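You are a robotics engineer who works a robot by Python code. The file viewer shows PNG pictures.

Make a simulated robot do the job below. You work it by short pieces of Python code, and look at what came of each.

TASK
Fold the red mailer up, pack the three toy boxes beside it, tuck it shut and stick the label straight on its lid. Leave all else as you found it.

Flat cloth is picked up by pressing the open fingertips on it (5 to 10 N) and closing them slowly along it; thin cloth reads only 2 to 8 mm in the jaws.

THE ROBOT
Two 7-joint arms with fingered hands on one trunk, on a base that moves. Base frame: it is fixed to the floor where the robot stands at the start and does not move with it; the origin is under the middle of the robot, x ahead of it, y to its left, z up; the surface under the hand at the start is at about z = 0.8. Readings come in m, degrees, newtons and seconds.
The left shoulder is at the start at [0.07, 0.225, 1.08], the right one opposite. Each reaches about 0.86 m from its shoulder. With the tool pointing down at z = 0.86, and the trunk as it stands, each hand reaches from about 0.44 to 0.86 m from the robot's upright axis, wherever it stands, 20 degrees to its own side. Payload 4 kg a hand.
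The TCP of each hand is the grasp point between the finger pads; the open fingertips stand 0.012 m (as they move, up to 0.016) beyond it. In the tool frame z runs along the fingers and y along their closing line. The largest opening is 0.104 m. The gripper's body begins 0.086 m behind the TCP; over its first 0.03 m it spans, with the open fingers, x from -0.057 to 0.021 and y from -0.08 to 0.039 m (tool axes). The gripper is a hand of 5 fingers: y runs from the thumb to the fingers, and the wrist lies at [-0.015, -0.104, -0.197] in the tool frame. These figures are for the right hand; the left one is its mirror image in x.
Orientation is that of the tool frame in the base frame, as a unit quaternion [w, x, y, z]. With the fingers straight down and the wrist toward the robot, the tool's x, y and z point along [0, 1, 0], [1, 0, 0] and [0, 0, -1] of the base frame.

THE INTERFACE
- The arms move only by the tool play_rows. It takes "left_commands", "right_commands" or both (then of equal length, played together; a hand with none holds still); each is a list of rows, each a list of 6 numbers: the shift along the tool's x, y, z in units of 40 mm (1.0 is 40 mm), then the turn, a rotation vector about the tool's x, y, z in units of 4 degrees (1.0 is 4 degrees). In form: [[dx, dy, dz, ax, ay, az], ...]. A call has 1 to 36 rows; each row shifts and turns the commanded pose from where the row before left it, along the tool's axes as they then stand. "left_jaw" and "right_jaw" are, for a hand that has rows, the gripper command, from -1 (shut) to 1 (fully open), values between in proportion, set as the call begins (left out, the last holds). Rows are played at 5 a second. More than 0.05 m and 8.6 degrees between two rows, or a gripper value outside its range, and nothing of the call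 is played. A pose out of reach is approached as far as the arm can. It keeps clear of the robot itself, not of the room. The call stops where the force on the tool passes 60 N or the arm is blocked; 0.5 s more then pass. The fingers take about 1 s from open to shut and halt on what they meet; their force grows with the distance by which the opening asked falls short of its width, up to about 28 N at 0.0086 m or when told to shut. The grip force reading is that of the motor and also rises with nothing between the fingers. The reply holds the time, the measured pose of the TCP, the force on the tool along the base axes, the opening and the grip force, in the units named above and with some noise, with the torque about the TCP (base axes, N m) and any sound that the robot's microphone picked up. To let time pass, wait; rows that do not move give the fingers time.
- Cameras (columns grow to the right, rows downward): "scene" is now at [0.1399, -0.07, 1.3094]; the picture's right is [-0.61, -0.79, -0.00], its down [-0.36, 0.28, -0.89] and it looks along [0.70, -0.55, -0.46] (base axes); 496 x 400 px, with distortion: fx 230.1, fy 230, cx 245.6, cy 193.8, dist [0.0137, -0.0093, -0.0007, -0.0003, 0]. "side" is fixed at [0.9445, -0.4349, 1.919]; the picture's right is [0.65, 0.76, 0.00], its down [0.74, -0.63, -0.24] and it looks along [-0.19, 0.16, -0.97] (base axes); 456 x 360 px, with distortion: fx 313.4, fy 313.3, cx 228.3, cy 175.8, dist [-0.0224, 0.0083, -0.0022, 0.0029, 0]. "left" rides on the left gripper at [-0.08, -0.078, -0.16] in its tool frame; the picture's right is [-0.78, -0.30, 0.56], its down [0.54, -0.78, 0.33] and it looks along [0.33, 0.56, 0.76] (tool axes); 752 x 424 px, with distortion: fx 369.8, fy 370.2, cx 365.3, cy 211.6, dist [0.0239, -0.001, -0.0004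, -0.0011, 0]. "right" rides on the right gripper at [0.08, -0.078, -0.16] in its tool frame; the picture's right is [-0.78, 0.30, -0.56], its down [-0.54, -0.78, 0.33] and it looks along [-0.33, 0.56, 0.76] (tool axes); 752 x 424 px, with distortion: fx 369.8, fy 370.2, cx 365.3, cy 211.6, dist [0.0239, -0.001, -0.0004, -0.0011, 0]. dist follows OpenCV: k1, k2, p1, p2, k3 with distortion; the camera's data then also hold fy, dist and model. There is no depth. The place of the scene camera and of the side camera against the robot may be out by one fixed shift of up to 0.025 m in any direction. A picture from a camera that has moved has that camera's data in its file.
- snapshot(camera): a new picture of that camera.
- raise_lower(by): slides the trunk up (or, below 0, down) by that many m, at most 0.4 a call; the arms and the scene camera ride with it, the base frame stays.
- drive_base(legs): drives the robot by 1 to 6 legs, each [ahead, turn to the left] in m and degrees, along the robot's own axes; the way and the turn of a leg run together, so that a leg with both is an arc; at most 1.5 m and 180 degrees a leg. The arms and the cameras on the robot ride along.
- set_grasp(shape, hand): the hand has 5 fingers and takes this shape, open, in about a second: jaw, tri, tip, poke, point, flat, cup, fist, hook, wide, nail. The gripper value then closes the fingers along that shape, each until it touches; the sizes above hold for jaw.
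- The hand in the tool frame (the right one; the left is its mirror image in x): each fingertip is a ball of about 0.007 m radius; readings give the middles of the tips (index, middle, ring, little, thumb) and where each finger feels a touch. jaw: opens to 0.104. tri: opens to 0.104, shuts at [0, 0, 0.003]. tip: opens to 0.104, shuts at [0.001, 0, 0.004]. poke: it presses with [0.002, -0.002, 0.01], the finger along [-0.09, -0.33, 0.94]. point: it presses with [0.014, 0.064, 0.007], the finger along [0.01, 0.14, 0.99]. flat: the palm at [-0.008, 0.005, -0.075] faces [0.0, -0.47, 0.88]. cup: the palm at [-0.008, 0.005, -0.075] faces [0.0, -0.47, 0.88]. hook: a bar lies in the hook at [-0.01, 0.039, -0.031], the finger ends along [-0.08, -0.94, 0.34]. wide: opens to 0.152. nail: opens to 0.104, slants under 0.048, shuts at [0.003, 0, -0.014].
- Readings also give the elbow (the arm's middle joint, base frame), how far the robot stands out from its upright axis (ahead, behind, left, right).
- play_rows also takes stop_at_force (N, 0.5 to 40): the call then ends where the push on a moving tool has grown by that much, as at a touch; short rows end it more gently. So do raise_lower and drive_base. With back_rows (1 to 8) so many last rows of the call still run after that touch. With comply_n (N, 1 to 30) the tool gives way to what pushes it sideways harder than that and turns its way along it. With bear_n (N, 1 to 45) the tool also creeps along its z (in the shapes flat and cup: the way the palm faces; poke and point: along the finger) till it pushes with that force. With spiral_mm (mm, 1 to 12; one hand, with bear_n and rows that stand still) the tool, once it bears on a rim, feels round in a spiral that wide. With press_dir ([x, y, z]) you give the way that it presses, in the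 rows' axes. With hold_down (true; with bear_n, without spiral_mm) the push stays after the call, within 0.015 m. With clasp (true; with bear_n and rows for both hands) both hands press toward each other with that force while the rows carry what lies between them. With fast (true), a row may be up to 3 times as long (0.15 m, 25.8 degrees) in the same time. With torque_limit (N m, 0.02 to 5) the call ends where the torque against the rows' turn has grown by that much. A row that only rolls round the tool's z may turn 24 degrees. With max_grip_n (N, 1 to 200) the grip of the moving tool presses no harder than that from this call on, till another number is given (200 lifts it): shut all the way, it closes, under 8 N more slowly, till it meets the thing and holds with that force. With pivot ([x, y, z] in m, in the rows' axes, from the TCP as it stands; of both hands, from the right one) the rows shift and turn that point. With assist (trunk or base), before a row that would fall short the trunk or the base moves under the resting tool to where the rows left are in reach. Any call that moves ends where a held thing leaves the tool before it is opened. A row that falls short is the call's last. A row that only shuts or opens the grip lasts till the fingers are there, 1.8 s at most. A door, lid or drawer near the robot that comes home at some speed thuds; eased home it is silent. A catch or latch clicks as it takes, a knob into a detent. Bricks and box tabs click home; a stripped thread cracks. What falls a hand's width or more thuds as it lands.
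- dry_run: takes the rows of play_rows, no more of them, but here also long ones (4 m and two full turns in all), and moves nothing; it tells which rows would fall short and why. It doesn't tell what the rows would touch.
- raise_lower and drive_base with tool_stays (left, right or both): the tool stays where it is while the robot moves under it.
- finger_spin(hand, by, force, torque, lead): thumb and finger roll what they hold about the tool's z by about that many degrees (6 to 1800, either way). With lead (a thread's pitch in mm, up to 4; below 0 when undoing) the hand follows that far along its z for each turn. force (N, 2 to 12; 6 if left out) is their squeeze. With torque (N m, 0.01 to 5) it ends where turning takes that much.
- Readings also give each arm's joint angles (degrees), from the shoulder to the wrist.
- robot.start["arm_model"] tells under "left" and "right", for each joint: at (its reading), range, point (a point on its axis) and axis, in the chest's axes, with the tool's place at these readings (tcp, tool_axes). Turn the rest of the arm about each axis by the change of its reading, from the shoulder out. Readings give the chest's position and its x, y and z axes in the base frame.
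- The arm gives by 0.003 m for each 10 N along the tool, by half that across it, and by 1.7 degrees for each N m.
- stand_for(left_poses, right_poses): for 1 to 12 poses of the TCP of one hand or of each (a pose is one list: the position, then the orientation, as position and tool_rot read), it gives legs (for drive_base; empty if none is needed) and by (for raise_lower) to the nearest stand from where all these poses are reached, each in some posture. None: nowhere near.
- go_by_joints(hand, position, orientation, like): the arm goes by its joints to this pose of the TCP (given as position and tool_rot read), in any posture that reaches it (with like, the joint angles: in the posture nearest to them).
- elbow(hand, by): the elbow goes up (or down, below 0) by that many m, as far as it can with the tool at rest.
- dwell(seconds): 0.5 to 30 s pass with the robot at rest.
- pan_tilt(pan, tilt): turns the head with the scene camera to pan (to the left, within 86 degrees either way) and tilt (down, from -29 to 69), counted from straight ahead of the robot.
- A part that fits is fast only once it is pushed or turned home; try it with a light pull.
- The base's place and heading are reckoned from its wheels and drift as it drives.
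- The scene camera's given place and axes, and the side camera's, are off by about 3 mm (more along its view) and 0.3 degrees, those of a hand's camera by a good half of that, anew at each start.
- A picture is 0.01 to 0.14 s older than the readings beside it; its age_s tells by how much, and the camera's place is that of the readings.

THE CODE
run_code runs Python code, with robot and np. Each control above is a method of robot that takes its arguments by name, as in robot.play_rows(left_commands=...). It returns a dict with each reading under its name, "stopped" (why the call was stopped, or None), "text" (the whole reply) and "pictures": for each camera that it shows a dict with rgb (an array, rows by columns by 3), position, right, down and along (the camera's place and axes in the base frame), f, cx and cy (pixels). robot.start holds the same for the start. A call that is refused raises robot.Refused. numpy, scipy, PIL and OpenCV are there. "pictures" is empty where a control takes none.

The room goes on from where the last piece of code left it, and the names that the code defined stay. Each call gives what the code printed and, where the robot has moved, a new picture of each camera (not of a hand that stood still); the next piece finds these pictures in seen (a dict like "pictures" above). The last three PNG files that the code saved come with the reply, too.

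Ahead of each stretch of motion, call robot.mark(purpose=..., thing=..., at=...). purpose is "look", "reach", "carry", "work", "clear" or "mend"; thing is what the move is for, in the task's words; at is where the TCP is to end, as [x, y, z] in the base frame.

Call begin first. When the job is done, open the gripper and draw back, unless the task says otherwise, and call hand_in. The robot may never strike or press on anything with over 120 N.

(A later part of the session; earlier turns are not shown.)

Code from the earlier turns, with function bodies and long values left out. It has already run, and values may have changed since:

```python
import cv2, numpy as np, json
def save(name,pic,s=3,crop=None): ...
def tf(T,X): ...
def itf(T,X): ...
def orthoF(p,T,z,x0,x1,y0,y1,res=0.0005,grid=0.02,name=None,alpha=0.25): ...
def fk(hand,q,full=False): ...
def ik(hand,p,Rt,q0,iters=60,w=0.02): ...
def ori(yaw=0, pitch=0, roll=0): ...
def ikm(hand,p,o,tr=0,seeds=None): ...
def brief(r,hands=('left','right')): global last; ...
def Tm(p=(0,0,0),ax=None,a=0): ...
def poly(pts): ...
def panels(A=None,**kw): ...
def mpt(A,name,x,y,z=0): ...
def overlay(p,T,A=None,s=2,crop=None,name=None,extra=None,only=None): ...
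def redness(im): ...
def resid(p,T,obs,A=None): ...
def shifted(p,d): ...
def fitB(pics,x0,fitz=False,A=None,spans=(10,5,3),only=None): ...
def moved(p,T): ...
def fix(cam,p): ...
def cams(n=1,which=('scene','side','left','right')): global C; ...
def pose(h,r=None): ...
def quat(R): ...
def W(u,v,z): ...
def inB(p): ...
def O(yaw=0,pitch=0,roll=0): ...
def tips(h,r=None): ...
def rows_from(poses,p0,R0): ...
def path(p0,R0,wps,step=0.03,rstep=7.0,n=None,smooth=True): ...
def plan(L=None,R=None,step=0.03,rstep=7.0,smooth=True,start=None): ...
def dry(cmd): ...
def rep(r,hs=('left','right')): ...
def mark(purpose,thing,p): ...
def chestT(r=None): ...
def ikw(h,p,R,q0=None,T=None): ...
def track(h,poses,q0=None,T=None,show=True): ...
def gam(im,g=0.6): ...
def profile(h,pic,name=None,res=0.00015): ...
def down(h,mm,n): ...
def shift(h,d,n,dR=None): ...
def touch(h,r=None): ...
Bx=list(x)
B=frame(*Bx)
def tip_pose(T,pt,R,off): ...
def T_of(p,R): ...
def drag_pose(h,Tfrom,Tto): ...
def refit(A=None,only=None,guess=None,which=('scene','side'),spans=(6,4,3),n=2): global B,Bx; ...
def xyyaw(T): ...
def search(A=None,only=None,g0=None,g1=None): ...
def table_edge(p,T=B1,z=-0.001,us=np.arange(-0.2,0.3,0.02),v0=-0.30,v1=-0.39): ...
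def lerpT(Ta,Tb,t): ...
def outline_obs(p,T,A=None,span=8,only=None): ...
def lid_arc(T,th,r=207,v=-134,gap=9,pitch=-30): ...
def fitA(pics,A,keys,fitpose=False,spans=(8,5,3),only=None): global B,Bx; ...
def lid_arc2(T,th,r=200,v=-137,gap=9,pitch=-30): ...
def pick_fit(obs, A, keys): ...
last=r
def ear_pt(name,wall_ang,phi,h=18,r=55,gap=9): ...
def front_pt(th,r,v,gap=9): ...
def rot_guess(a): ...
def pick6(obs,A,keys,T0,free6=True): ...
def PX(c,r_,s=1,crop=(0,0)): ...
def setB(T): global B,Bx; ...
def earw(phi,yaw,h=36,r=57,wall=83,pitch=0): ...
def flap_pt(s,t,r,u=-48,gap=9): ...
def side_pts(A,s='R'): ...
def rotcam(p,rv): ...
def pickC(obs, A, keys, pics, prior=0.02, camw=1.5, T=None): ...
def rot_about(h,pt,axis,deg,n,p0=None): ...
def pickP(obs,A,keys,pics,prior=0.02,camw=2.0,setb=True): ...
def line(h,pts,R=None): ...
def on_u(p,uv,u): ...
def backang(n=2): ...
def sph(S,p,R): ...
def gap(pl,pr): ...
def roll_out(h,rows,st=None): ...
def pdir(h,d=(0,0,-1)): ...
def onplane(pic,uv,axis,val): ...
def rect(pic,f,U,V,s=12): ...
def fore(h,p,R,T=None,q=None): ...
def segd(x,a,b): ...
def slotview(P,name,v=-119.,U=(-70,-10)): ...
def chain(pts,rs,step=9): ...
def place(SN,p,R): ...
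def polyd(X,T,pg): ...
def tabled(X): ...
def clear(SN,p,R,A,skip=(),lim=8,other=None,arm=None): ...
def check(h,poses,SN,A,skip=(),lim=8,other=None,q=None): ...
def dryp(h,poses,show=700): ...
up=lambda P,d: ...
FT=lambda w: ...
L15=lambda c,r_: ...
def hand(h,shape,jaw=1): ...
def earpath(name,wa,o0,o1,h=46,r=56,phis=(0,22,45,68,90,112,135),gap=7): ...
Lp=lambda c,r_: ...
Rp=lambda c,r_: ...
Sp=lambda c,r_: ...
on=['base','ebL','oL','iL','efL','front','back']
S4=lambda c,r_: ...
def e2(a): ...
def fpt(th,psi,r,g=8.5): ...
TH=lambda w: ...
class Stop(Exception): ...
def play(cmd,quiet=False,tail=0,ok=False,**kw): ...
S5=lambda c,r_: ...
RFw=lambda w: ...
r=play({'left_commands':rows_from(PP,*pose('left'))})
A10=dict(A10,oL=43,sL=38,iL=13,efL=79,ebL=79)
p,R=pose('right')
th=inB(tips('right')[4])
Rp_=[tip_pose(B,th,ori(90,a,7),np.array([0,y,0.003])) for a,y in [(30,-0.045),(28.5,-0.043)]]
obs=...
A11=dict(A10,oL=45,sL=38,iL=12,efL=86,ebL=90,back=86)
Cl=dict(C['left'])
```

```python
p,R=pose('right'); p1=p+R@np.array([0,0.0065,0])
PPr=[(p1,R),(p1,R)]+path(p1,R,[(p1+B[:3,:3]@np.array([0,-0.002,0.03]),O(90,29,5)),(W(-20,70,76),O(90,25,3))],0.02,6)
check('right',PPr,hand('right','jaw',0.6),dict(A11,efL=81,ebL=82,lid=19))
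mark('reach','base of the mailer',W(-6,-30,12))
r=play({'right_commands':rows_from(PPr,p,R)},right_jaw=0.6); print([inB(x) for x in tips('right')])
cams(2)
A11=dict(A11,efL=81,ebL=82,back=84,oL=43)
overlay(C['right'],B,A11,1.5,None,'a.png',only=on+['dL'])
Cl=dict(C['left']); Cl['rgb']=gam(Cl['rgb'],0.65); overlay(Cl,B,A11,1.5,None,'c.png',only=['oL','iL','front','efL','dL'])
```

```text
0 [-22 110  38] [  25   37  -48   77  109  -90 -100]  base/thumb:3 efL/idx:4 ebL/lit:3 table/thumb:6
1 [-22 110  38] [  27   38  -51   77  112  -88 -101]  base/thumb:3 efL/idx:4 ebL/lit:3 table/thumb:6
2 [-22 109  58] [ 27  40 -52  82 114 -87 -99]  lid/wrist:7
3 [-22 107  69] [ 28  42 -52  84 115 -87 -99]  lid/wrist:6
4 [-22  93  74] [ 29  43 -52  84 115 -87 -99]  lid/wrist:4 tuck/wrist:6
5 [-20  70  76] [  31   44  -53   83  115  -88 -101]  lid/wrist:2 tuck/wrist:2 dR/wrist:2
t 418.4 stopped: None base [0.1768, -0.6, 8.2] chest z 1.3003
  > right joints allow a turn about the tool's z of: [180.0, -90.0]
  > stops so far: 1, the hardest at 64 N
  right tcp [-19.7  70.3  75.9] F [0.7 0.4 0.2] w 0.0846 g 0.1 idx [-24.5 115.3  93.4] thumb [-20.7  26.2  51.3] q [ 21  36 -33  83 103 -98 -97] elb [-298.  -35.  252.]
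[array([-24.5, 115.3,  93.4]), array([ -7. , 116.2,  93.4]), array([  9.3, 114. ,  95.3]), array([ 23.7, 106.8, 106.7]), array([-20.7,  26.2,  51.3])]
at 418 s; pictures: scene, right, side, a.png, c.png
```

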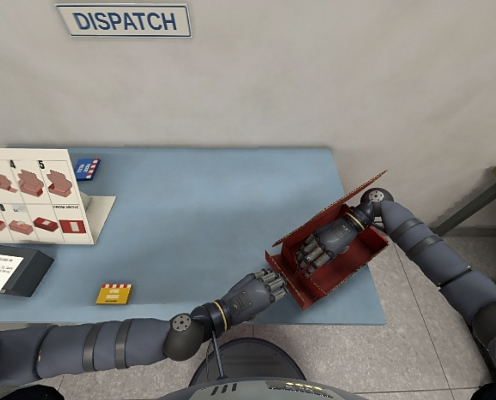

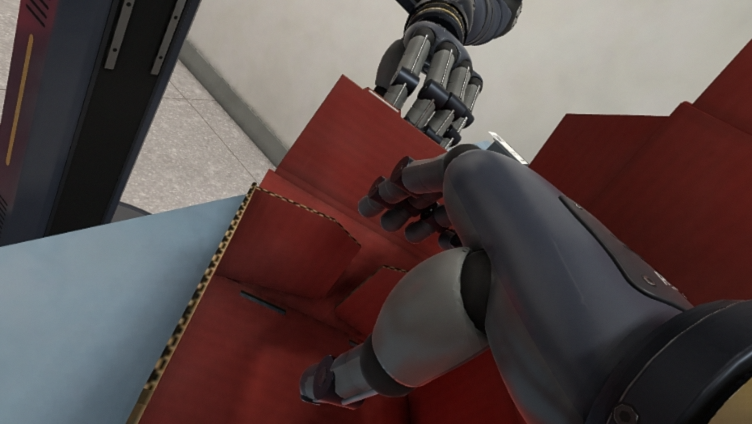

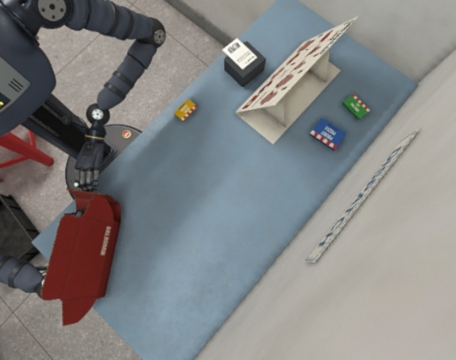

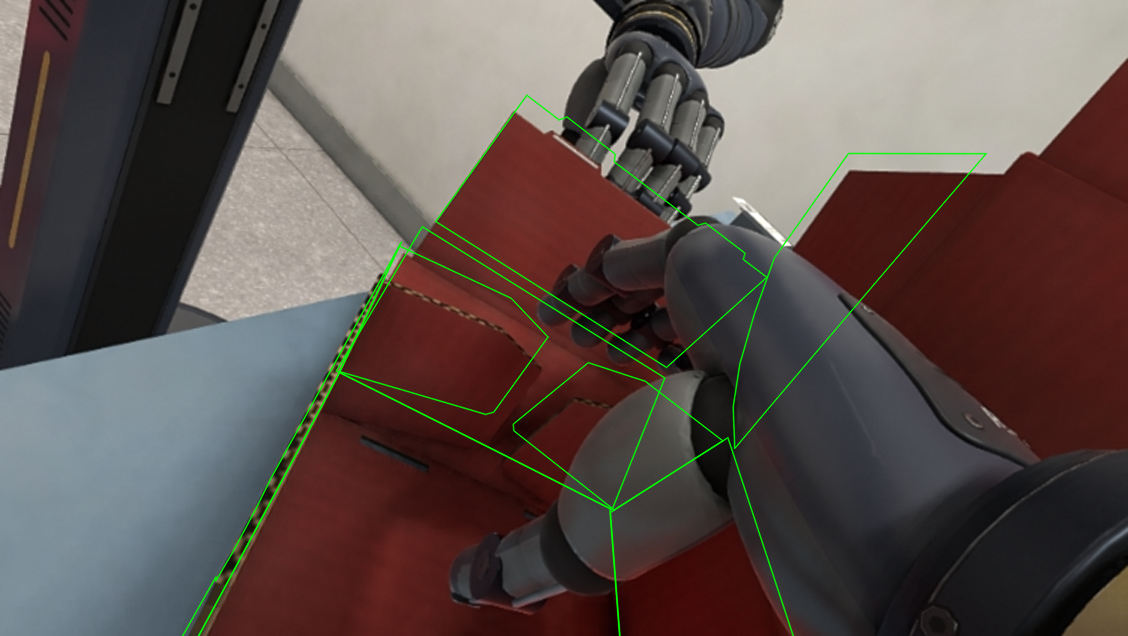

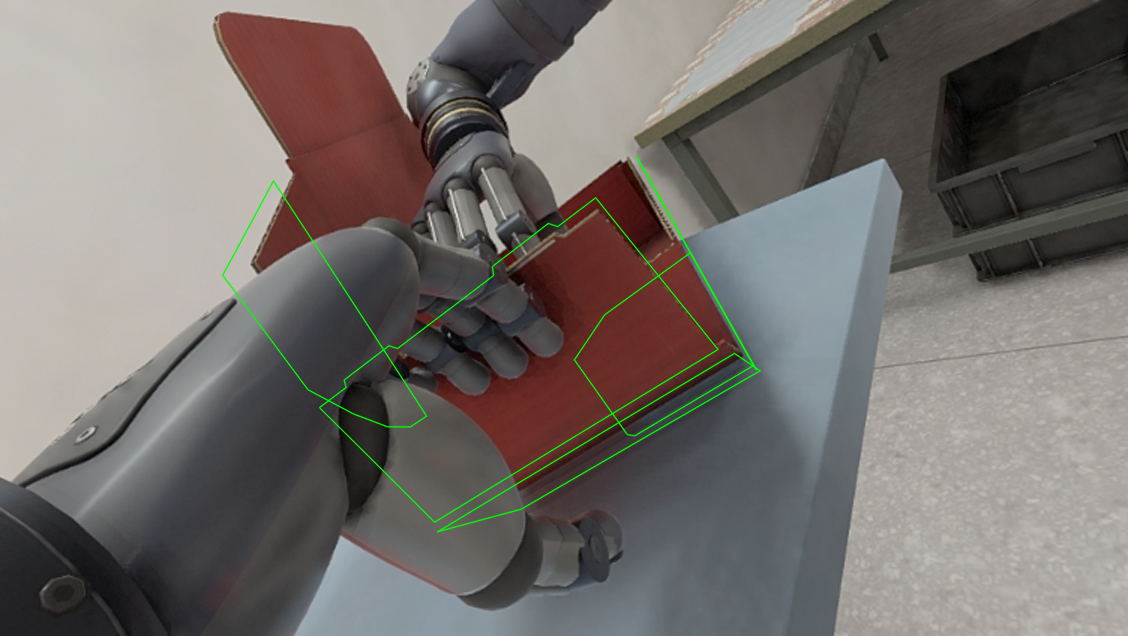

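```python
obs=[('right','iL',-74,76,L15(514,111)),('right','oL',-80.5,80,L15(405,254)),('right','front',-77.5,123,L15(381,274)),('right','base',-41.5,120.5,L15(395,453)),('right','dL',126,68,L15(850,171)),('right','efL',-60,75,L15(541,368)),('right','ebL',60,75,L15(572,402)),('right','lid',155.5,114.5,L15(1028,152)),
('left','iL',-74,76,L15(597,210)),('left','front',-77.5,-123,L15(627,158)),('left','efL',-75.5,0,L15(676,238)),('left','dL',126,68,L15(252,266)),('left','oL',-80.5,80,L15(738,353))]
A11,CC=pickP(obs,A11,['lid','front','oL','sL','iL','efL','ebL'],C,camw=3,prior=0.05); print(Bx[2]-7.75,side_pts(A11,'L'))
HR=tip_pose(B,(-5,-28,11),ori(90,0,0),np.array([0,0,0.004]))
PPr=path(*pose('right'),[(W(-12,20,56),O(90,12,1)),HR],0.024,6)
check('right',PPr,hand('right','jaw',-1),A11); d=dryp('right',PPr); assert 'every row' in d['text']
r=play({'right_commands':rows_from(PPr,*pose('right'))},right_jaw=-1,max_grip_n=10)
rows=[[0]*6]*3+rows_from(rot_about('right',(0,-28,3),(0,1,0),8,3),*pose('right'))+[[0]*6]*2
mark('work','base of the mailer',W(-5,-28,12))
r=play({'right_commands':rows},bear_n=24,press_dir=pdir('right'),hold_down=True); rep(r,['left'])
cams(2)
A11=dict(A11,lid=13,back=82)
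overlay(C['right'],B,A11,1.5,None,'a.png',only=on+['dL'])
Cl=dict(C['left']); Cl['rgb']=gam(Cl['rgb'],0.65); overlay(Cl,B,A11,1.5,None,'c.png',only=['oL','iL','front','efL','dL'])
overlay(C['scene'],B,A11,6,(230,160,400,330),'b.png',only=['oL','iL','front','efL','dL','lid','back'])
```

```text
{'lid': 22.1, 'front': 84.3, 'oL': 37.3, 'sL': 45.2, 'iL': 3.9, 'efL': 80.6, 'ebL': 85.8} shift [  0.  -19.8   0.1] B1 [ -75.7 -228. ] cam [ 0.45 -0.53 -0.9   0.57  0.26 -0.14] res [-1.5  2.4 -0.9 -0.9  0.8 -1.9 -0.6  0.1  2.5 -1.   0.2 -0.   8.   0.
 -1.1  0.9  1.9  0.6  0.4 -0.1  1.1  3.5 -0.2 -1.  -5.5 -3.3]
32.984777793970125 {'top': array([189.1,  49.5]), 'spine': array([189.9,  55.4]), 'tip': array([194.7, 131.3])}
0 [-17  66  72] [  30   43  -47   81  109  -91 -101]  lid/wrist:-2 tuck/wrist:-2 dR/wrist:1
1 [-15  44  66] [  35   46  -54   80  110  -88 -103]  lid/wrist:-4 tuck/wrist:-5 dR/wrist:-3
2 [-12  24  58] [  37   47  -57   79  108  -86 -105]  lid/wrist:-5 tuck/wrist:-5 dR/wrist:-3
3 [-10   5  48] [  39   47  -60   77  106  -84 -106]  lid/wrist:-5 tuck/wrist:-4 dR/wrist:-4
4 [ -8 -12  33] [  41   47  -62   76  102  -82 -107]  lid/wrist:-5 tuck/wrist:-2 dR/wrist:-6
5 [ -5 -28  15] [  41   46  -63   73   99  -80 -108]  base/mid:2 lid/wrist:-3 tuck/wrist:0 dR/wrist:-6 table/mid:5
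dry 6 : every row is in reach

t 420.7 stopped: None base [0.1768, -0.6, 8.2] chest z 1.3004
  > left_touch: [-, [0.0122, 0.0558, -0.0051], -, -, -]
  > right_touch: [-, -, -, -, [0.0035, -0.0269, 0.0134]]
  > right joints allow a turn about the tool's z of: [190.0, -100.0]
  > stops so far: 1, the hardest at 64 N
  right tcp [ -3.7 -28.2  14.4] F [-1.2 -0.6  1.2] w 0.0198 g 0.1 idx [ -9.9 -14.2  10.3] thumb [ -2.9 -50.8  10.9] q [  29   38  -38   73   82  -92 -108] elb [-273.  -37.  274.]
t 422.9 stopped: None base [0.1768, -0.6, 8.2] chest z 1.3017
  > left_mean force: [-0.4, 0.24, 0.06]
  > left_touch: [-, [0.0118, 0.0551, -0.0058], -, -, -]
  > right_mean force: [0.73, -4.97, 24.79]
  > right_still pressing with: 24
  > right_touch: [-, [-0.014, -0.0022, 0.008], [-0.0315, 0.0008, 0.0061], -, [-0.0028, -0.0067, 0.0089]]
  > right joints allow a turn about the tool's z of: [220.0, -90.0]
  > stops so far: 1, the hardest at 64 N
  right tcp [  0.  -29.3  14.4] F [-2.8 -4.9 25.2] w 0.0003 g 10.6 idx [ -6.9 -27.1  11. ] thumb [ -1.2 -36.   11.2] q [  34   34  -41   66   80  -97 -105] elb [-248.  -35.  276.]
t 422.9 stopped: None base [0.1768, -0.6, 8.2] chest z 1.3017
  > left_mean force: [-0.4, 0.24, 0.06]
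  > left_touch: [-, [0.0118, 0.0551, -0.0058], -, -, -]
  > right_mean force: [0.73, -4.97, 24.79]
  > right_still pressing with: 24
  > right_touch: [-, [-0.014, -0.0022, 0.008], [-0.0315, 0.0008, 0.0061], -, [-0.0028, -0.0067, 0.0089]]
  > right joints allow a turn about the tool's z of: [220.0, -90.0]
  > stops so far: 1, the hardest at 64 N
  left tcp [-26.1 241.7  92. ] F [-0.5  0.4 -0.5] w 0.0574 g 0.0 idx [-33.2 209.9 109.1] thumb [-25.5 270.3  69.2] q [ 17  42 -85 123 -40 -26  67] elb [127. 713. 254.]
at 423 s; pictures: scene, right, side, a.png, c.png, b.png
```

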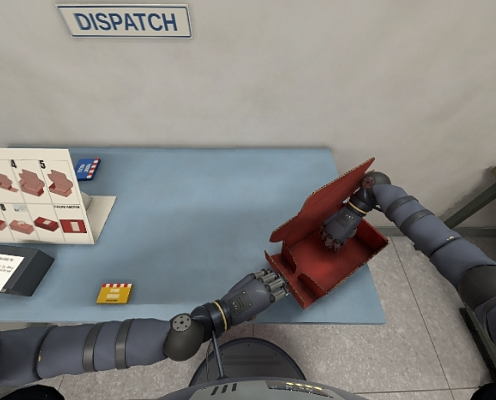

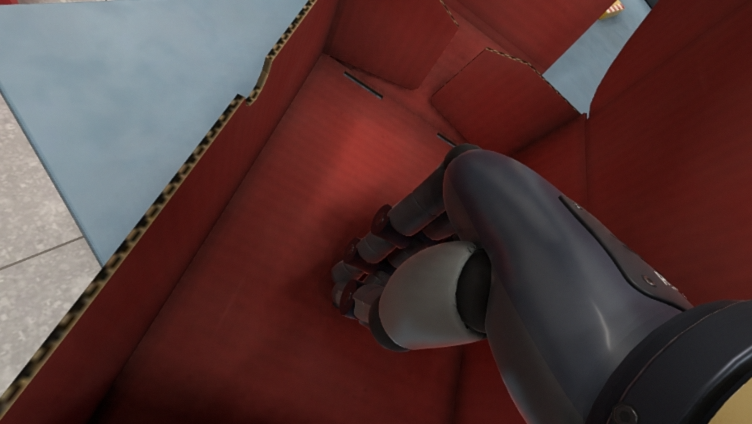

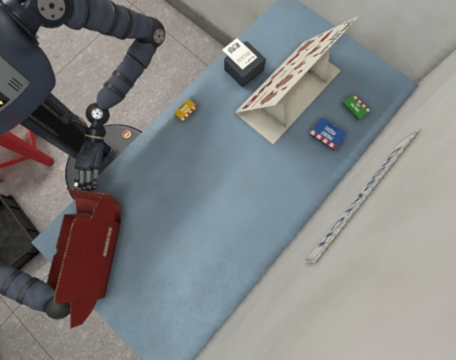

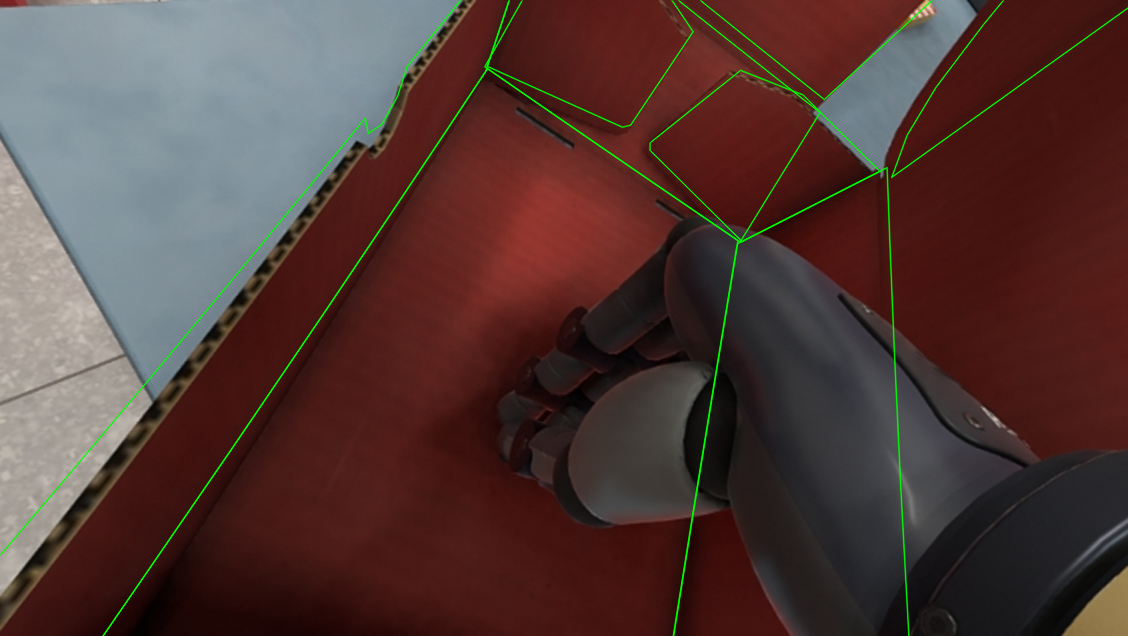

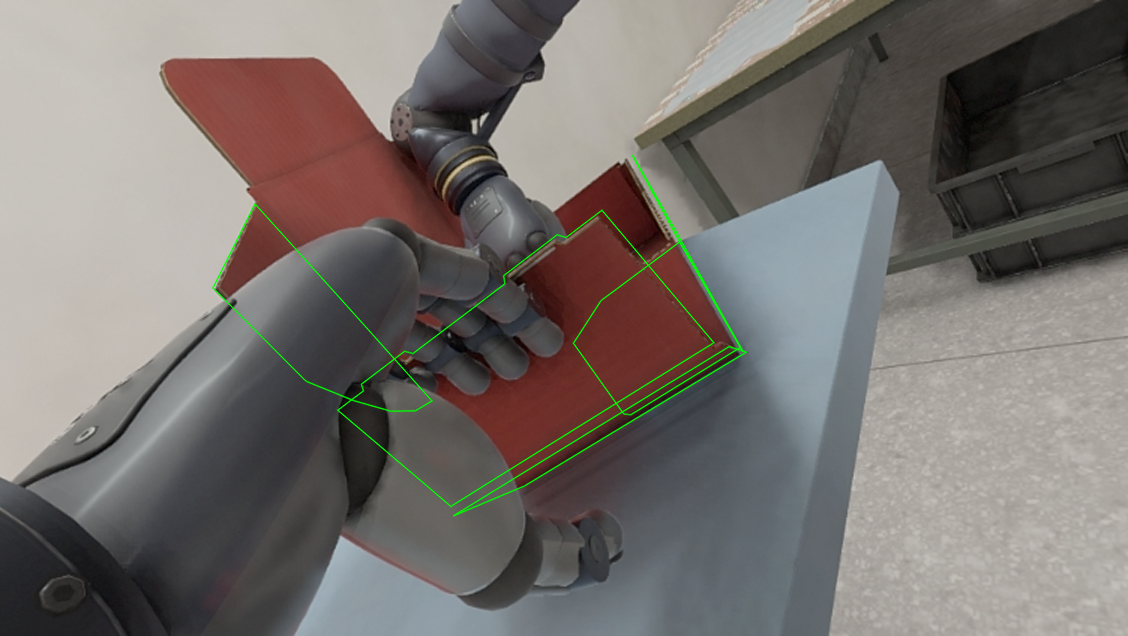

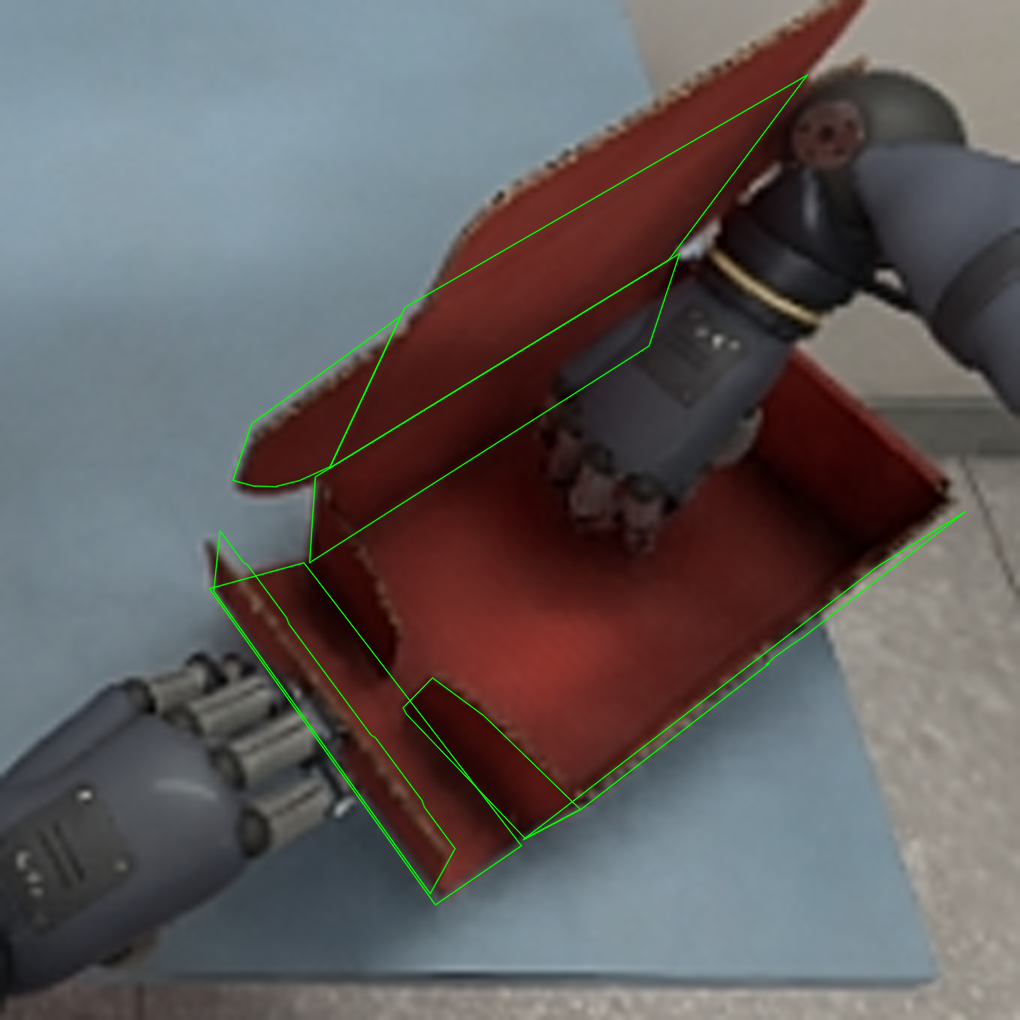

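```python
S6=lambda c,r_:PX(c,r_,6,(230,160))
obs=[('right','base',-41.5,120.5,L15(545,128)),('right','base',24,120.5,L15(656,201)),('right','back',78.5,123,L15(880,171)),('right','ebL',60,75,L15(731,74)),('right','efL',-60,75,L15(688,37)),('right','front',-77.5,-11,L15(360,143)),
('left','iL',-74,76,L15(597,216)),('left','front',-77.5,-123,L15(627,161)),('left','efL',-75.5,0,L15(675,238)),('left','dL',126,68,L15(216,291)),('left','oL',-80.5,80,L15(735,351)),
('scene','front',-77.5,-123,S6(948,497)),('scene','oL',-80.5,80,S6(441,893)),('scene','iL',74,76,S6(206,541)),('scene','front',-77.5,123,S6(580,803))]
A11,CC=pickP(obs,A11,['lid','back','front','oL','sL','iL','efL','ebL'],C,camw=3,prior=0.05); print(Bx[2]-7.75,side_pts(A11,'L')); rep(last)
ST=[(46,57,51,-22,33),(58,63,48,-17,32),(68,68,48,-12,30)]
FL=[tip_pose(B,(u,*fpt(t_,ps,rr)),ori(-92,a,0),FT(58)) for t_,ps,rr,u,a in ST]
PP=path(*pose('left'),FL,0.016,5); cl={'left_commands':rows_from(PP,*pose('left'))}; d=dry(cl); assert 'every row' in d['text']
mark('work','left side flap of the mailer',FL[-1][0])
r=play(cl)
cams(2)
A12=dict(A11,oL=68,sL=50,iL=18,efL=88,ebL=88)
overlay(C['right'],B,A12,1.5,None,'a.png',only=on+['dL'])
Cl=dict(C['left']); Cl['rgb']=gam(Cl['rgb'],0.65); overlay(Cl,B,A12,1.5,None,'c.png',only=['oL','iL','front'])
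```

```text
{'lid': 10.5, 'back': 83.9, 'front': 82.6, 'oL': 34.4, 'sL': 49.6, 'iL': 2.8, 'efL': 81.9, 'ebL': 81.7} shift [ 5.4 -3.5  1.3] B1 [ -69.2 -228. ] cam [ 0.31 -0.44 -0.24  0.48  0.05 -0.27] res [ 0.8  1.1 -1.9 -0.8 -0.1 -0.4  0.3  0.1  0.5  0.   0.5 -0.2  4.5  0.8
 -0.7 -0.9  1.4  1.3 -0.4 -0.5 -3.4 -0.7  2.2 -0.2 -0.7  1.   2.  -1.6
  1.8 -0.5]
34.249745185412216 {'top': array([191.5,  46.2]), 'spine': array([192.1,  52.2]), 'tip': array([196.4, 128. ])}
t 422.9 stopped: None base [0.1768, -0.6, 8.2] chest z 1.3017
  > left_mean force: [-0.4, 0.24, 0.06]
  > left_touch: [-, [0.0118, 0.0551, -0.0058], -, -, -]
  > right_mean force: [0.73, -4.97, 24.79]
  > right_still pressing with: 24
  > right_touch: [-, [-0.014, -0.0022, 0.008], [-0.0315, 0.0008, 0.0061], -, [-0.0028, -0.0067, 0.0089]]
  > right joints allow a turn about the tool's z of: [220.0, -90.0]
  > stops so far: 1, the hardest at 64 N
  left tcp [-26.  245.8  92. ] F [-0.4  0.4 -0.5] w 0.0574 g 0.0 idx [-33.9 214.2 109.1] thumb [-24.9 274.4  69.2] q [ 17  42 -85 123 -40 -26  67] elb [137. 714. 254.]
  right tcp [ -5.9 -25.7  14.4] F [-2.9 -4.8 25.2] w 0.0003 g 10.6 idx [-12.8 -23.3  11. ] thumb [ -7.3 -32.4  11.2] q [  34   34  -41   66   80  -97 -105] elb [-254.  -26.  276.]
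dry 6 : every row is in reach
left fingertips at the last pose, as now bent (base frame): [[0.547, -0.696, 0.921], [0.56, -0.685, 0.921], [0.572, -0.674, 0.924], [0.581, -0.66, 0.936], [0.511, -0.643, 0.885]]
t 425.2 stopped: None base [0.1768, -0.6, 8.2] chest z 1.3014
  > left_touch: [[-0.0083, 0.0393, 0.012], -, -, -, -]
  > right_still pressing with: 24
  > right_touch: [-, [-0.0143, -0.0031, 0.0079], [-0.0308, 0.0009, 0.0067], -, [-0.0031, -0.0066, 0.0087]]
  > left joints allow a turn about the tool's z of: [140.0, -90.0]
  > stops so far: 1, the hardest at 64 N
  left tcp [-13.1 156.3 104.5] F [-0.7  0.9 -0.2] w 0.0581 g 0.1 idx [-20.7 122.7 119.2] thumb [-12.3 186.5  83.9] q [ 34  28 -91 116 -19 -37  59] elb [167. 608. 249.]
at 425 s; pictures: scene, left, side, a.png, c.png
```

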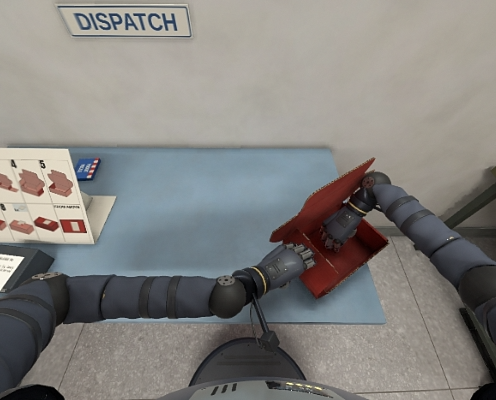

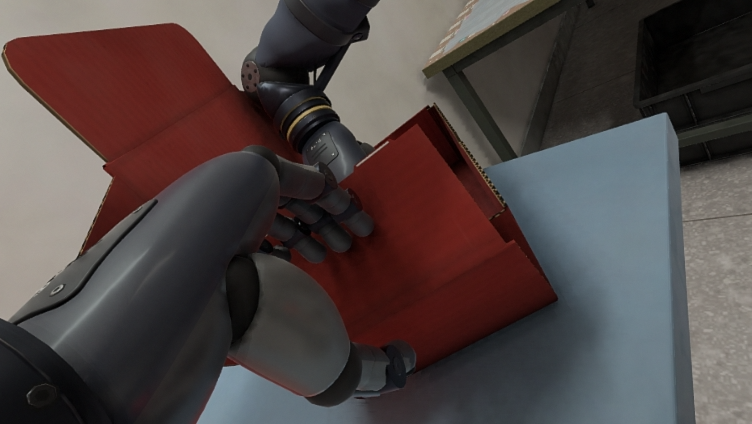

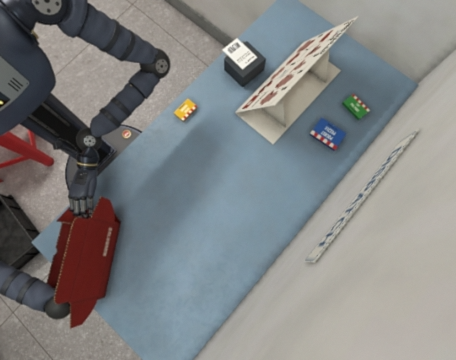

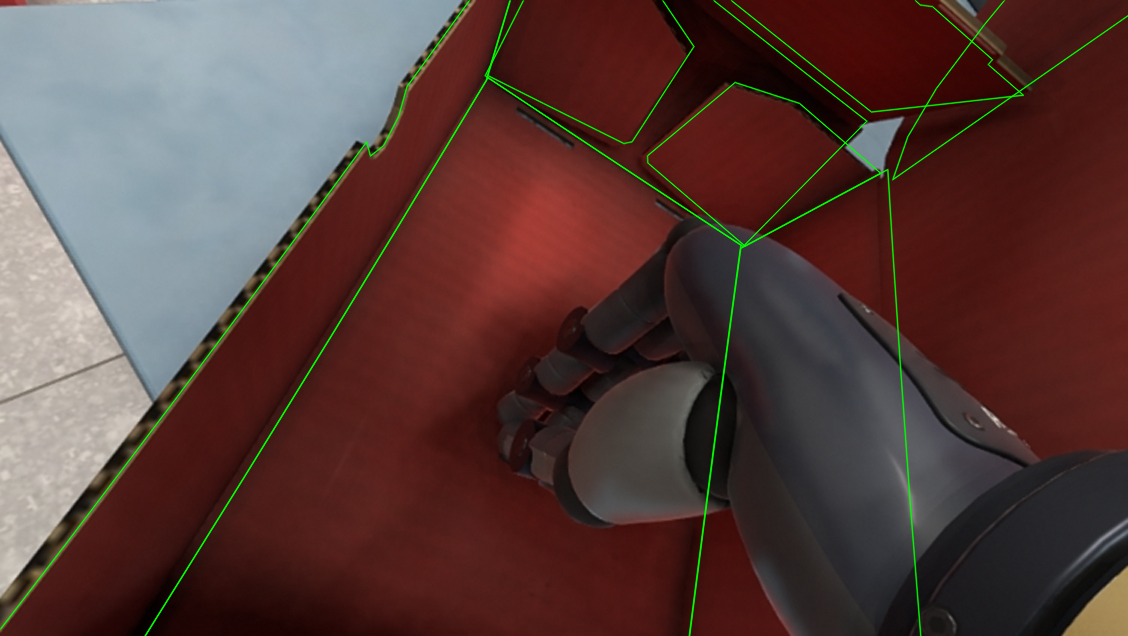

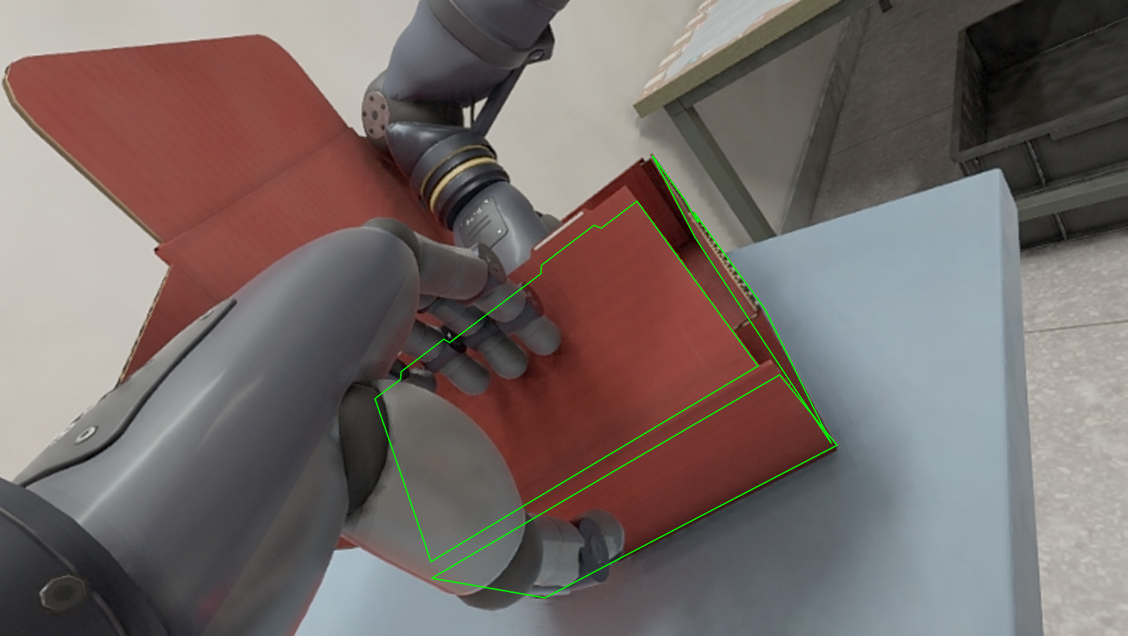

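```python
def LT(w): return np.array([0,-(8.5+w/2)/1000,0.0025])
FA=[tip_pose(B,(-7,104,114),ori(-91,27,-1),FT(50)),tip_pose(B,(-2,88,107),ori(-90,24,-3),FT(46)),tip_pose(B,(1,134,79),ori(-90,21,-4),LT(46)),tip_pose(B,(2,132.5,72),ori(-90,18,-5),LT(46))]
for P_ in FA: print(inB(P_[0]+P_[1]@FT(46)),inB(P_[0]+P_[1]@LT(46)),clear(hand('left','jaw',-0.115),*P_,A12,skip=('oL','sL','iL'),other=place(hand('right','jaw',-1),*pose('right')),lim=10))
PP=path(*pose('left'),FA,0.014,5); cl={'left_commands':rows_from(PP,*pose('left'))}; d=dry(cl); assert 'every row' in d['text']
mark('work','left inner wall of the mailer',FA[-1][0])
r=play(cl,left_jaw=-0.115,max_grip_n=200); print([inB(x) for x in tips('left')])
cams(2)
A12=dict(A12,oL=90,sL=62,iL=28,efL=90,ebL=90)
overlay(C['right'],B,A12,1.5,None,'a.png',only=on+['dL'])
Cl=dict(C['left']); Cl['rgb']=gam(Cl['rgb'],0.65); overlay(Cl,B,A12,1.5,None,'c.png',only=['oL','iL','front'])
```

```text
[ -7.  105.8 113.1] [ -9.5 161.1  86.1] 
[ -2.  88. 107.] [ -6.3 144.6  83.1] 
[ 5.5 76.2 99.8] [  1. 134.  79.] efL/thumb:10 ebL/thumb:8 dL/palm:10
[ 6.6 73.7 89.7] [  2.  132.5  72. ] lid/lit:8 efL/thumb:8 ebL/thumb:3 dL/palm:7
dry 5 : every row is in reach
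left fingertips at the last pose, as now bent (base frame): [[0.598, -0.726, 0.894], [0.61, -0.714, 0.892], [0.622, -0.702, 0.894], [0.633, -0.69, 0.905], [0.554, -0.671, 0.871]]
t 426.7 stopped: None base [0.1768, -0.6, 8.2] chest z 1.301
  > left_touch: [-, -, -, -, [0.0031, -0.0204, 0.01]]
  > right_still pressing with: 24
  > right_touch: [-, [-0.0127, -0.0038, 0.0078], [-0.0312, 0.0006, 0.007], -, [-0.0025, -0.0066, 0.0092]]
  > left joints allow a turn about the tool's z of: [120.0, -70.0]
  > stops so far: 1, the hardest at 64 N
  left tcp [  2.1 102.7  99. ] F [-0.3  0.8 21.9] w 0.0424 g 0.0 idx [ -3.8  73.  105.8] thumb [  0.2 121.4  91.9] q [ 47  17 -93 105   8 -42  55] elb [193. 523. 279.]
[array([ -3.8,  73. , 105.8]), array([ 13.8,  72. , 103.3]), array([ 29.6,  72.8, 106.1]), array([ 47.2,  75.7, 116.7]), array([  0.2, 121.4,  91.9])]
at 427 s; pictures: scene, left, side, a.png, c.png
```

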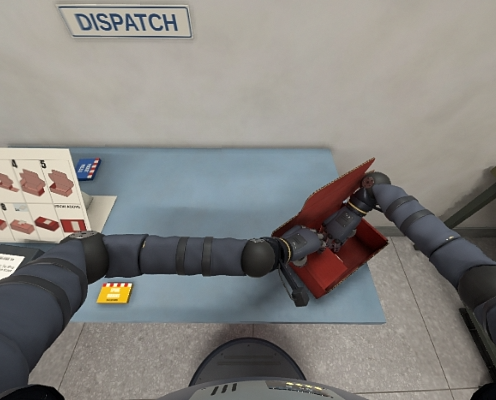

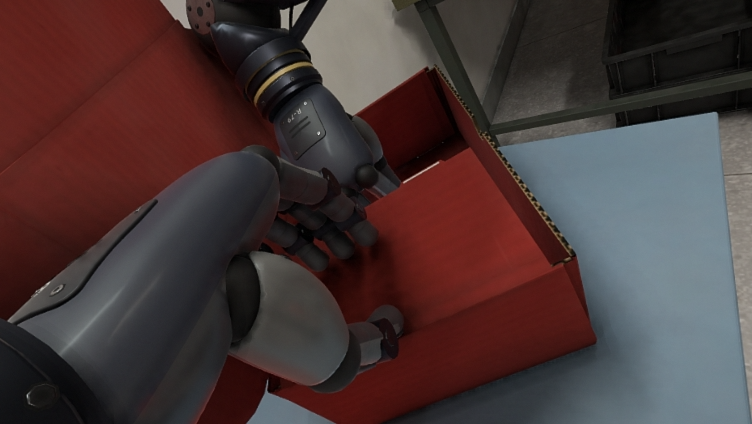

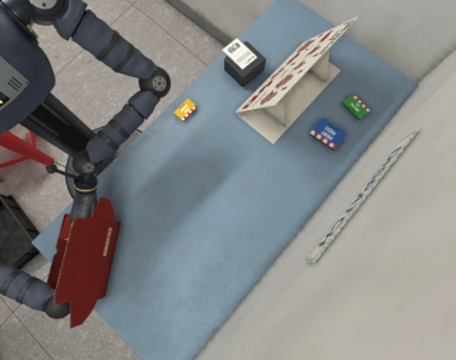

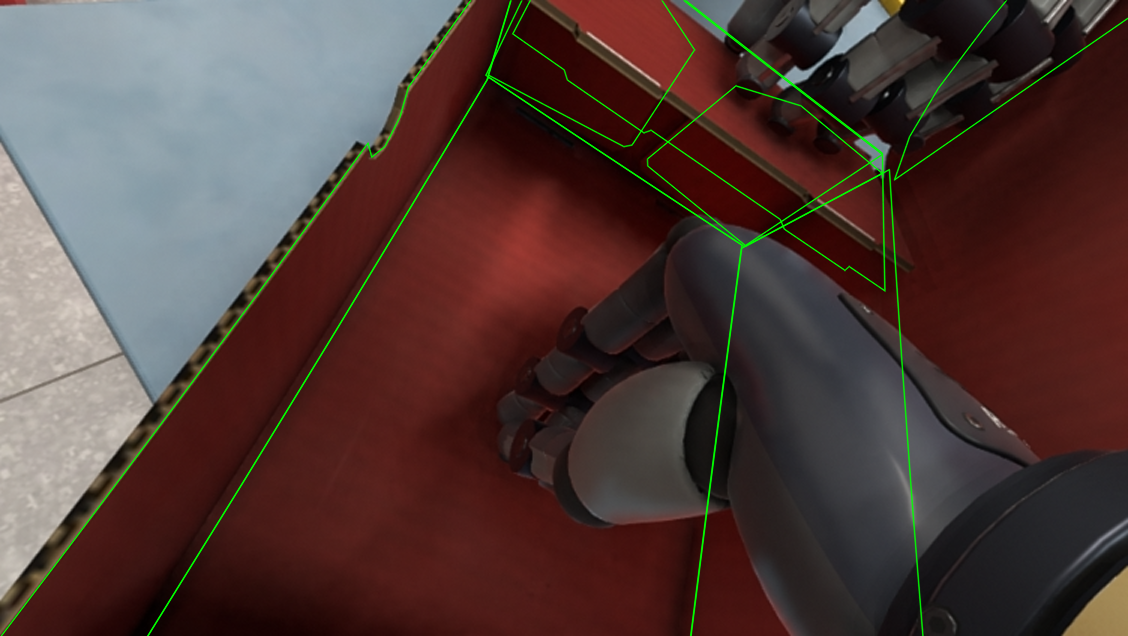

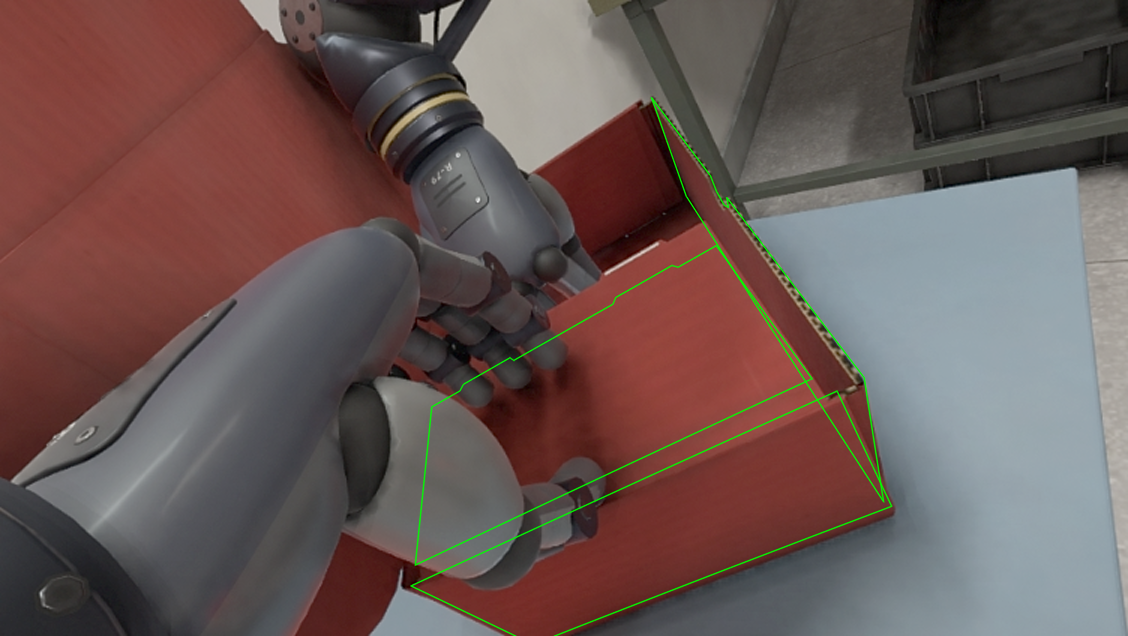

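```python
cmdpose=FA[-1]
F1=[tip_pose(B,(6,73,96),ori(-90,10,-5),FT(46)),tip_pose(B,(6,72,96),ori(-90,2,-5),FT(46)),tip_pose(B,(6,72,95),ori(-90,-3,-5),FT(46))]
mark('mend','left inner wall of the mailer',F1[-1][0])
r=play({'left_commands':rows_from(F1,*cmdpose)}); print([inB(x) for x in tips('left')])
cams(2,('left','right'))
Cl=dict(C['left']); Cl['rgb']=gam(Cl['rgb'],0.65); overlay(Cl,B,A12,1.5,None,'c.png',only=['oL','iL','front'])
```

```text
t 427.9 stopped: None base [0.1768, -0.6, 8.3] chest z 1.2993
  > left_touch: [-, [0.0153, 0.0273, 0.011], -, -, -]
  > right_still pressing with: 24
  > right_touch: [-, [-0.0133, -0.0038, 0.0076], [-0.032, 0.0003, 0.0068], -, [-0.003, -0.0071, 0.0088]]
  > left joints allow a turn about the tool's z of: [110.0, -80.0]
  > stops so far: 1, the hardest at 64 N
  left tcp [  4.1 101.8 101.3] F [-1.3  0.5  0.5] w 0.0426 g 0.1 idx [-2.4 73.1 96. ] thumb [  3.6 130.2  99.7] q [ 62   8 -98  98  41 -55  47] elb [213. 446. 346.]
[array([-2.4, 73.1, 96. ]), array([14.9, 73.7, 95.7]), array([30.7, 70.5, 97.3]), array([ 48.2,  68.8, 108.2]), array([  3.6, 130.2,  99.7])]
at 428 s; pictures: scene, left, side, c.png
```

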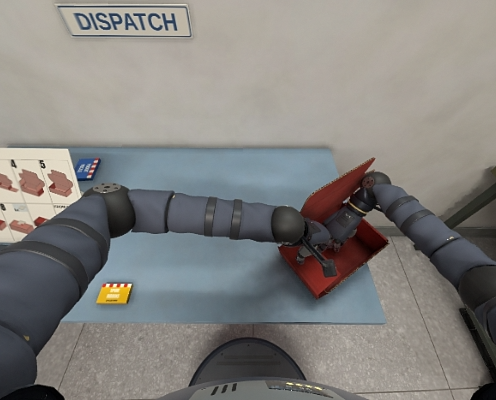

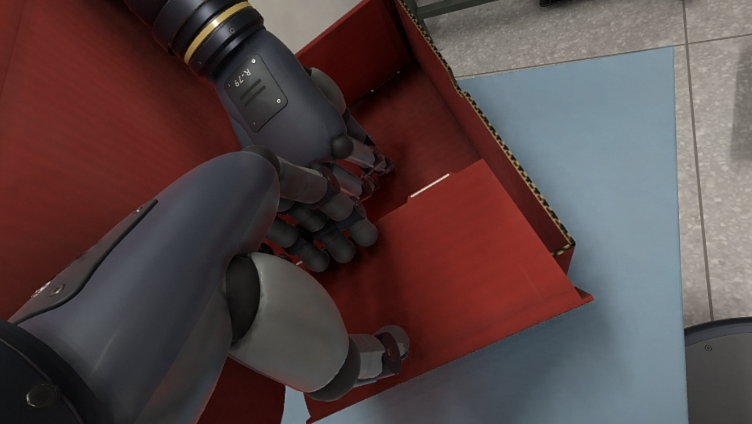

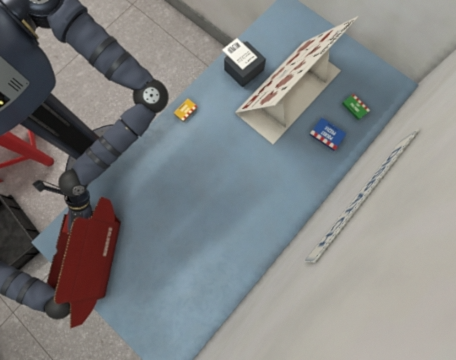

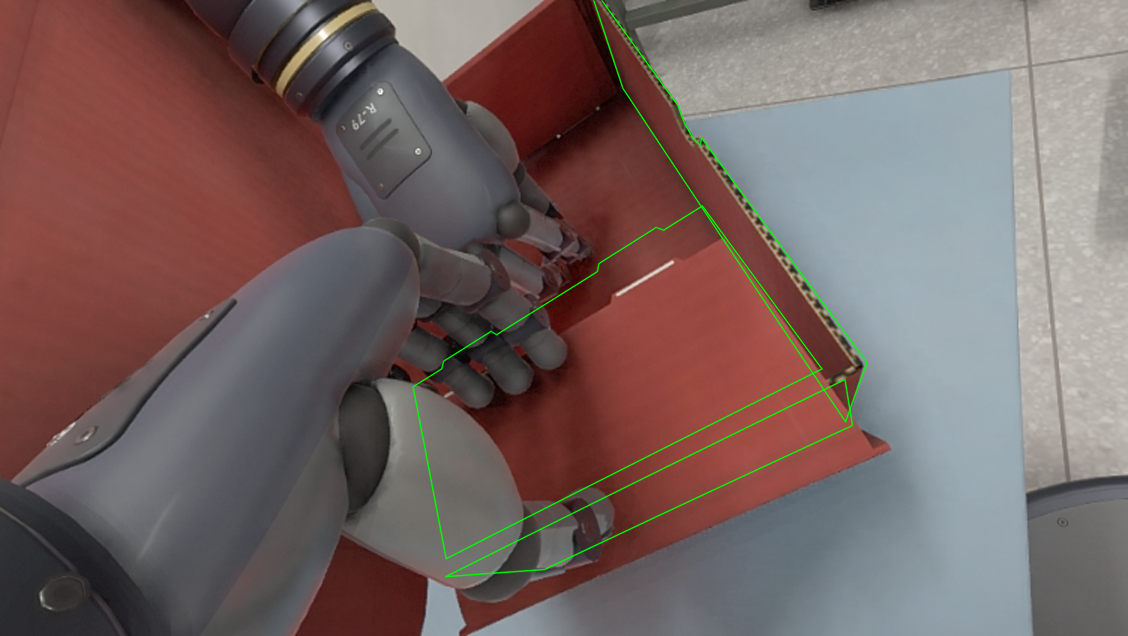

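```python
obs=[('left','oL',-80.5,80,L15(890,448)),('left','iL',-74,76,L15(723,240)),('left','front',-77.5,123,L15(863,366)),('left','oL',80.5,80,L15(462,634)),('left','front',-77.5,11,L15(700,140))]
A13,CC=pickC(obs,dict(A12,oL=73,sL=70,iL=30),['oL','sL','iL','front'],C,prior=0.05); print(side_pts(A13,'L'))
F2=[tip_pose(B,(6,74,95),ori(-90,-2,-5),FT(62)),tip_pose(B,(6,75,95),ori(-90,1,-5),FT(82)),tip_pose(B,(6,76,94.5),ori(-90,6,-5),FT(82)),tip_pose(B,(6,76,94),ori(-90,13,-5),FT(82)),tip_pose(B,(6,75,94),ori(-90,19,-5),FT(82))]
for P_,w in zip(F2,(62,82,82,82,82)): print(inB(P_[0]+P_[1]@LT(w)),clear(hand('left','jaw',w/52-1),*P_,A13,lim=10))
cl={'left_commands':rows_from(F2,*F1[-1])}; d=dry(cl)
```

```text
{'oL': 74.3, 'sL': 73.4, 'iL': 23.7, 'front': 83.5} cam [-0.23  0.04  0.34] res [-0.8 -0.7  2.4 -0.6 -0.1 -0.  -0.5  1.4  0.  -0.1]
{'top': array([147.1,  78. ]), 'spine': array([142.1,  81.2]), 'tip': array([66.9, 92.6])}
[  3.3 151.4  99. ] lid/palm:5 iL/mid:-6 dL/palm:6
[  3.  172.5  94.6] lid/lit:7 iL/mid:-6 dL/palm:5
[  2.2 173.1  85.6] lid/lit:7 iL/mid:-6 dL/palm:6
[  1.2 171.2  73.4] iL/mid:-7 dL/palm:7
[  0.3 167.5  63.6] iL/mid:-7 dL/palm:8
dry 5 : every row is in reach
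left fingertips at the last pose, as now bent (base frame): [[0.581, -0.708, 0.89], [0.592, -0.696, 0.889], [0.605, -0.686, 0.891], [0.616, -0.672, 0.901], [0.545, -0.663, 0.871]]
at 428 s; pictures: scene, side
```

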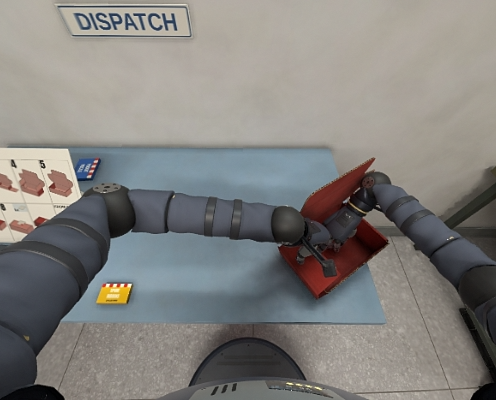

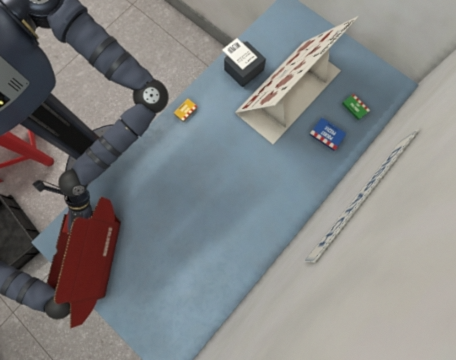

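```python
F2=[tip_pose(B,(6,76,95),ori(-90,-2,-5),FT(64)),tip_pose(B,(6,76,95),ori(-90,0,-5),FT(74)),tip_pose(B,(6,77,94.5),ori(-90,6,-5),FT(74)),tip_pose(B,(6,77,94),ori(-90,13,-5),FT(74)),tip_pose(B,(6,76,94),ori(-90,19,-5),FT(74))]
for P_,w in zip(F2,(64,74,74,74,74)): print(inB(P_[0]+P_[1]@LT(w)))
r=play({'left_commands':rows_from(F2,*F1[-1])},left_jaw=74/52-1); print([inB(x) for x in tips('left')])
cams(2,('left','right'))
Cl=dict(C['left']); Cl['rgb']=gam(Cl['rgb'],0.65); overlay(Cl,B,A13,1.5,None,'c.png',only=['oL','iL','front'])
```

```text
[  3.3 155.4  99. ]
[  3.1 165.5  96.3]
[  2.3 166.1  86.4]
[  1.3 164.4  75.2]
[  0.6 160.9  66.2]
t 430.1 stopped: None base [0.1768, -0.6, 8.2] chest z 1.2994
  > left_touch: [-, [0.015, 0.0429, 0.0118], -, -, -]
  > right_still pressing with: 24
  > right_touch: [-, [-0.0131, -0.004, 0.0077], [-0.0309, 0.0013, 0.0067], -, [-0.0032, -0.007, 0.009]]
  > left joints allow a turn about the tool's z of: [120.0, -80.0]
  > stops so far: 1, the hardest at 64 N
  left tcp [  1.9 120.3  83.3] F [-0.3 -0.2  1.7] w 0.0737 g 0.1 idx [-2.  77.4 94.6] thumb [  0.4 161.9  65.4] q [ 45  20 -94 107   3 -41  57] elb [194. 544. 275.]
[array([-2. , 77.4, 94.6]), array([13.5, 78.5, 92.5]), array([30.4, 77.9, 96.2]), array([ 47.6,  81.4, 107.6]), array([  0.4, 161.9,  65.4])]
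at 430 s; pictures: scene, left, side, c.png
```

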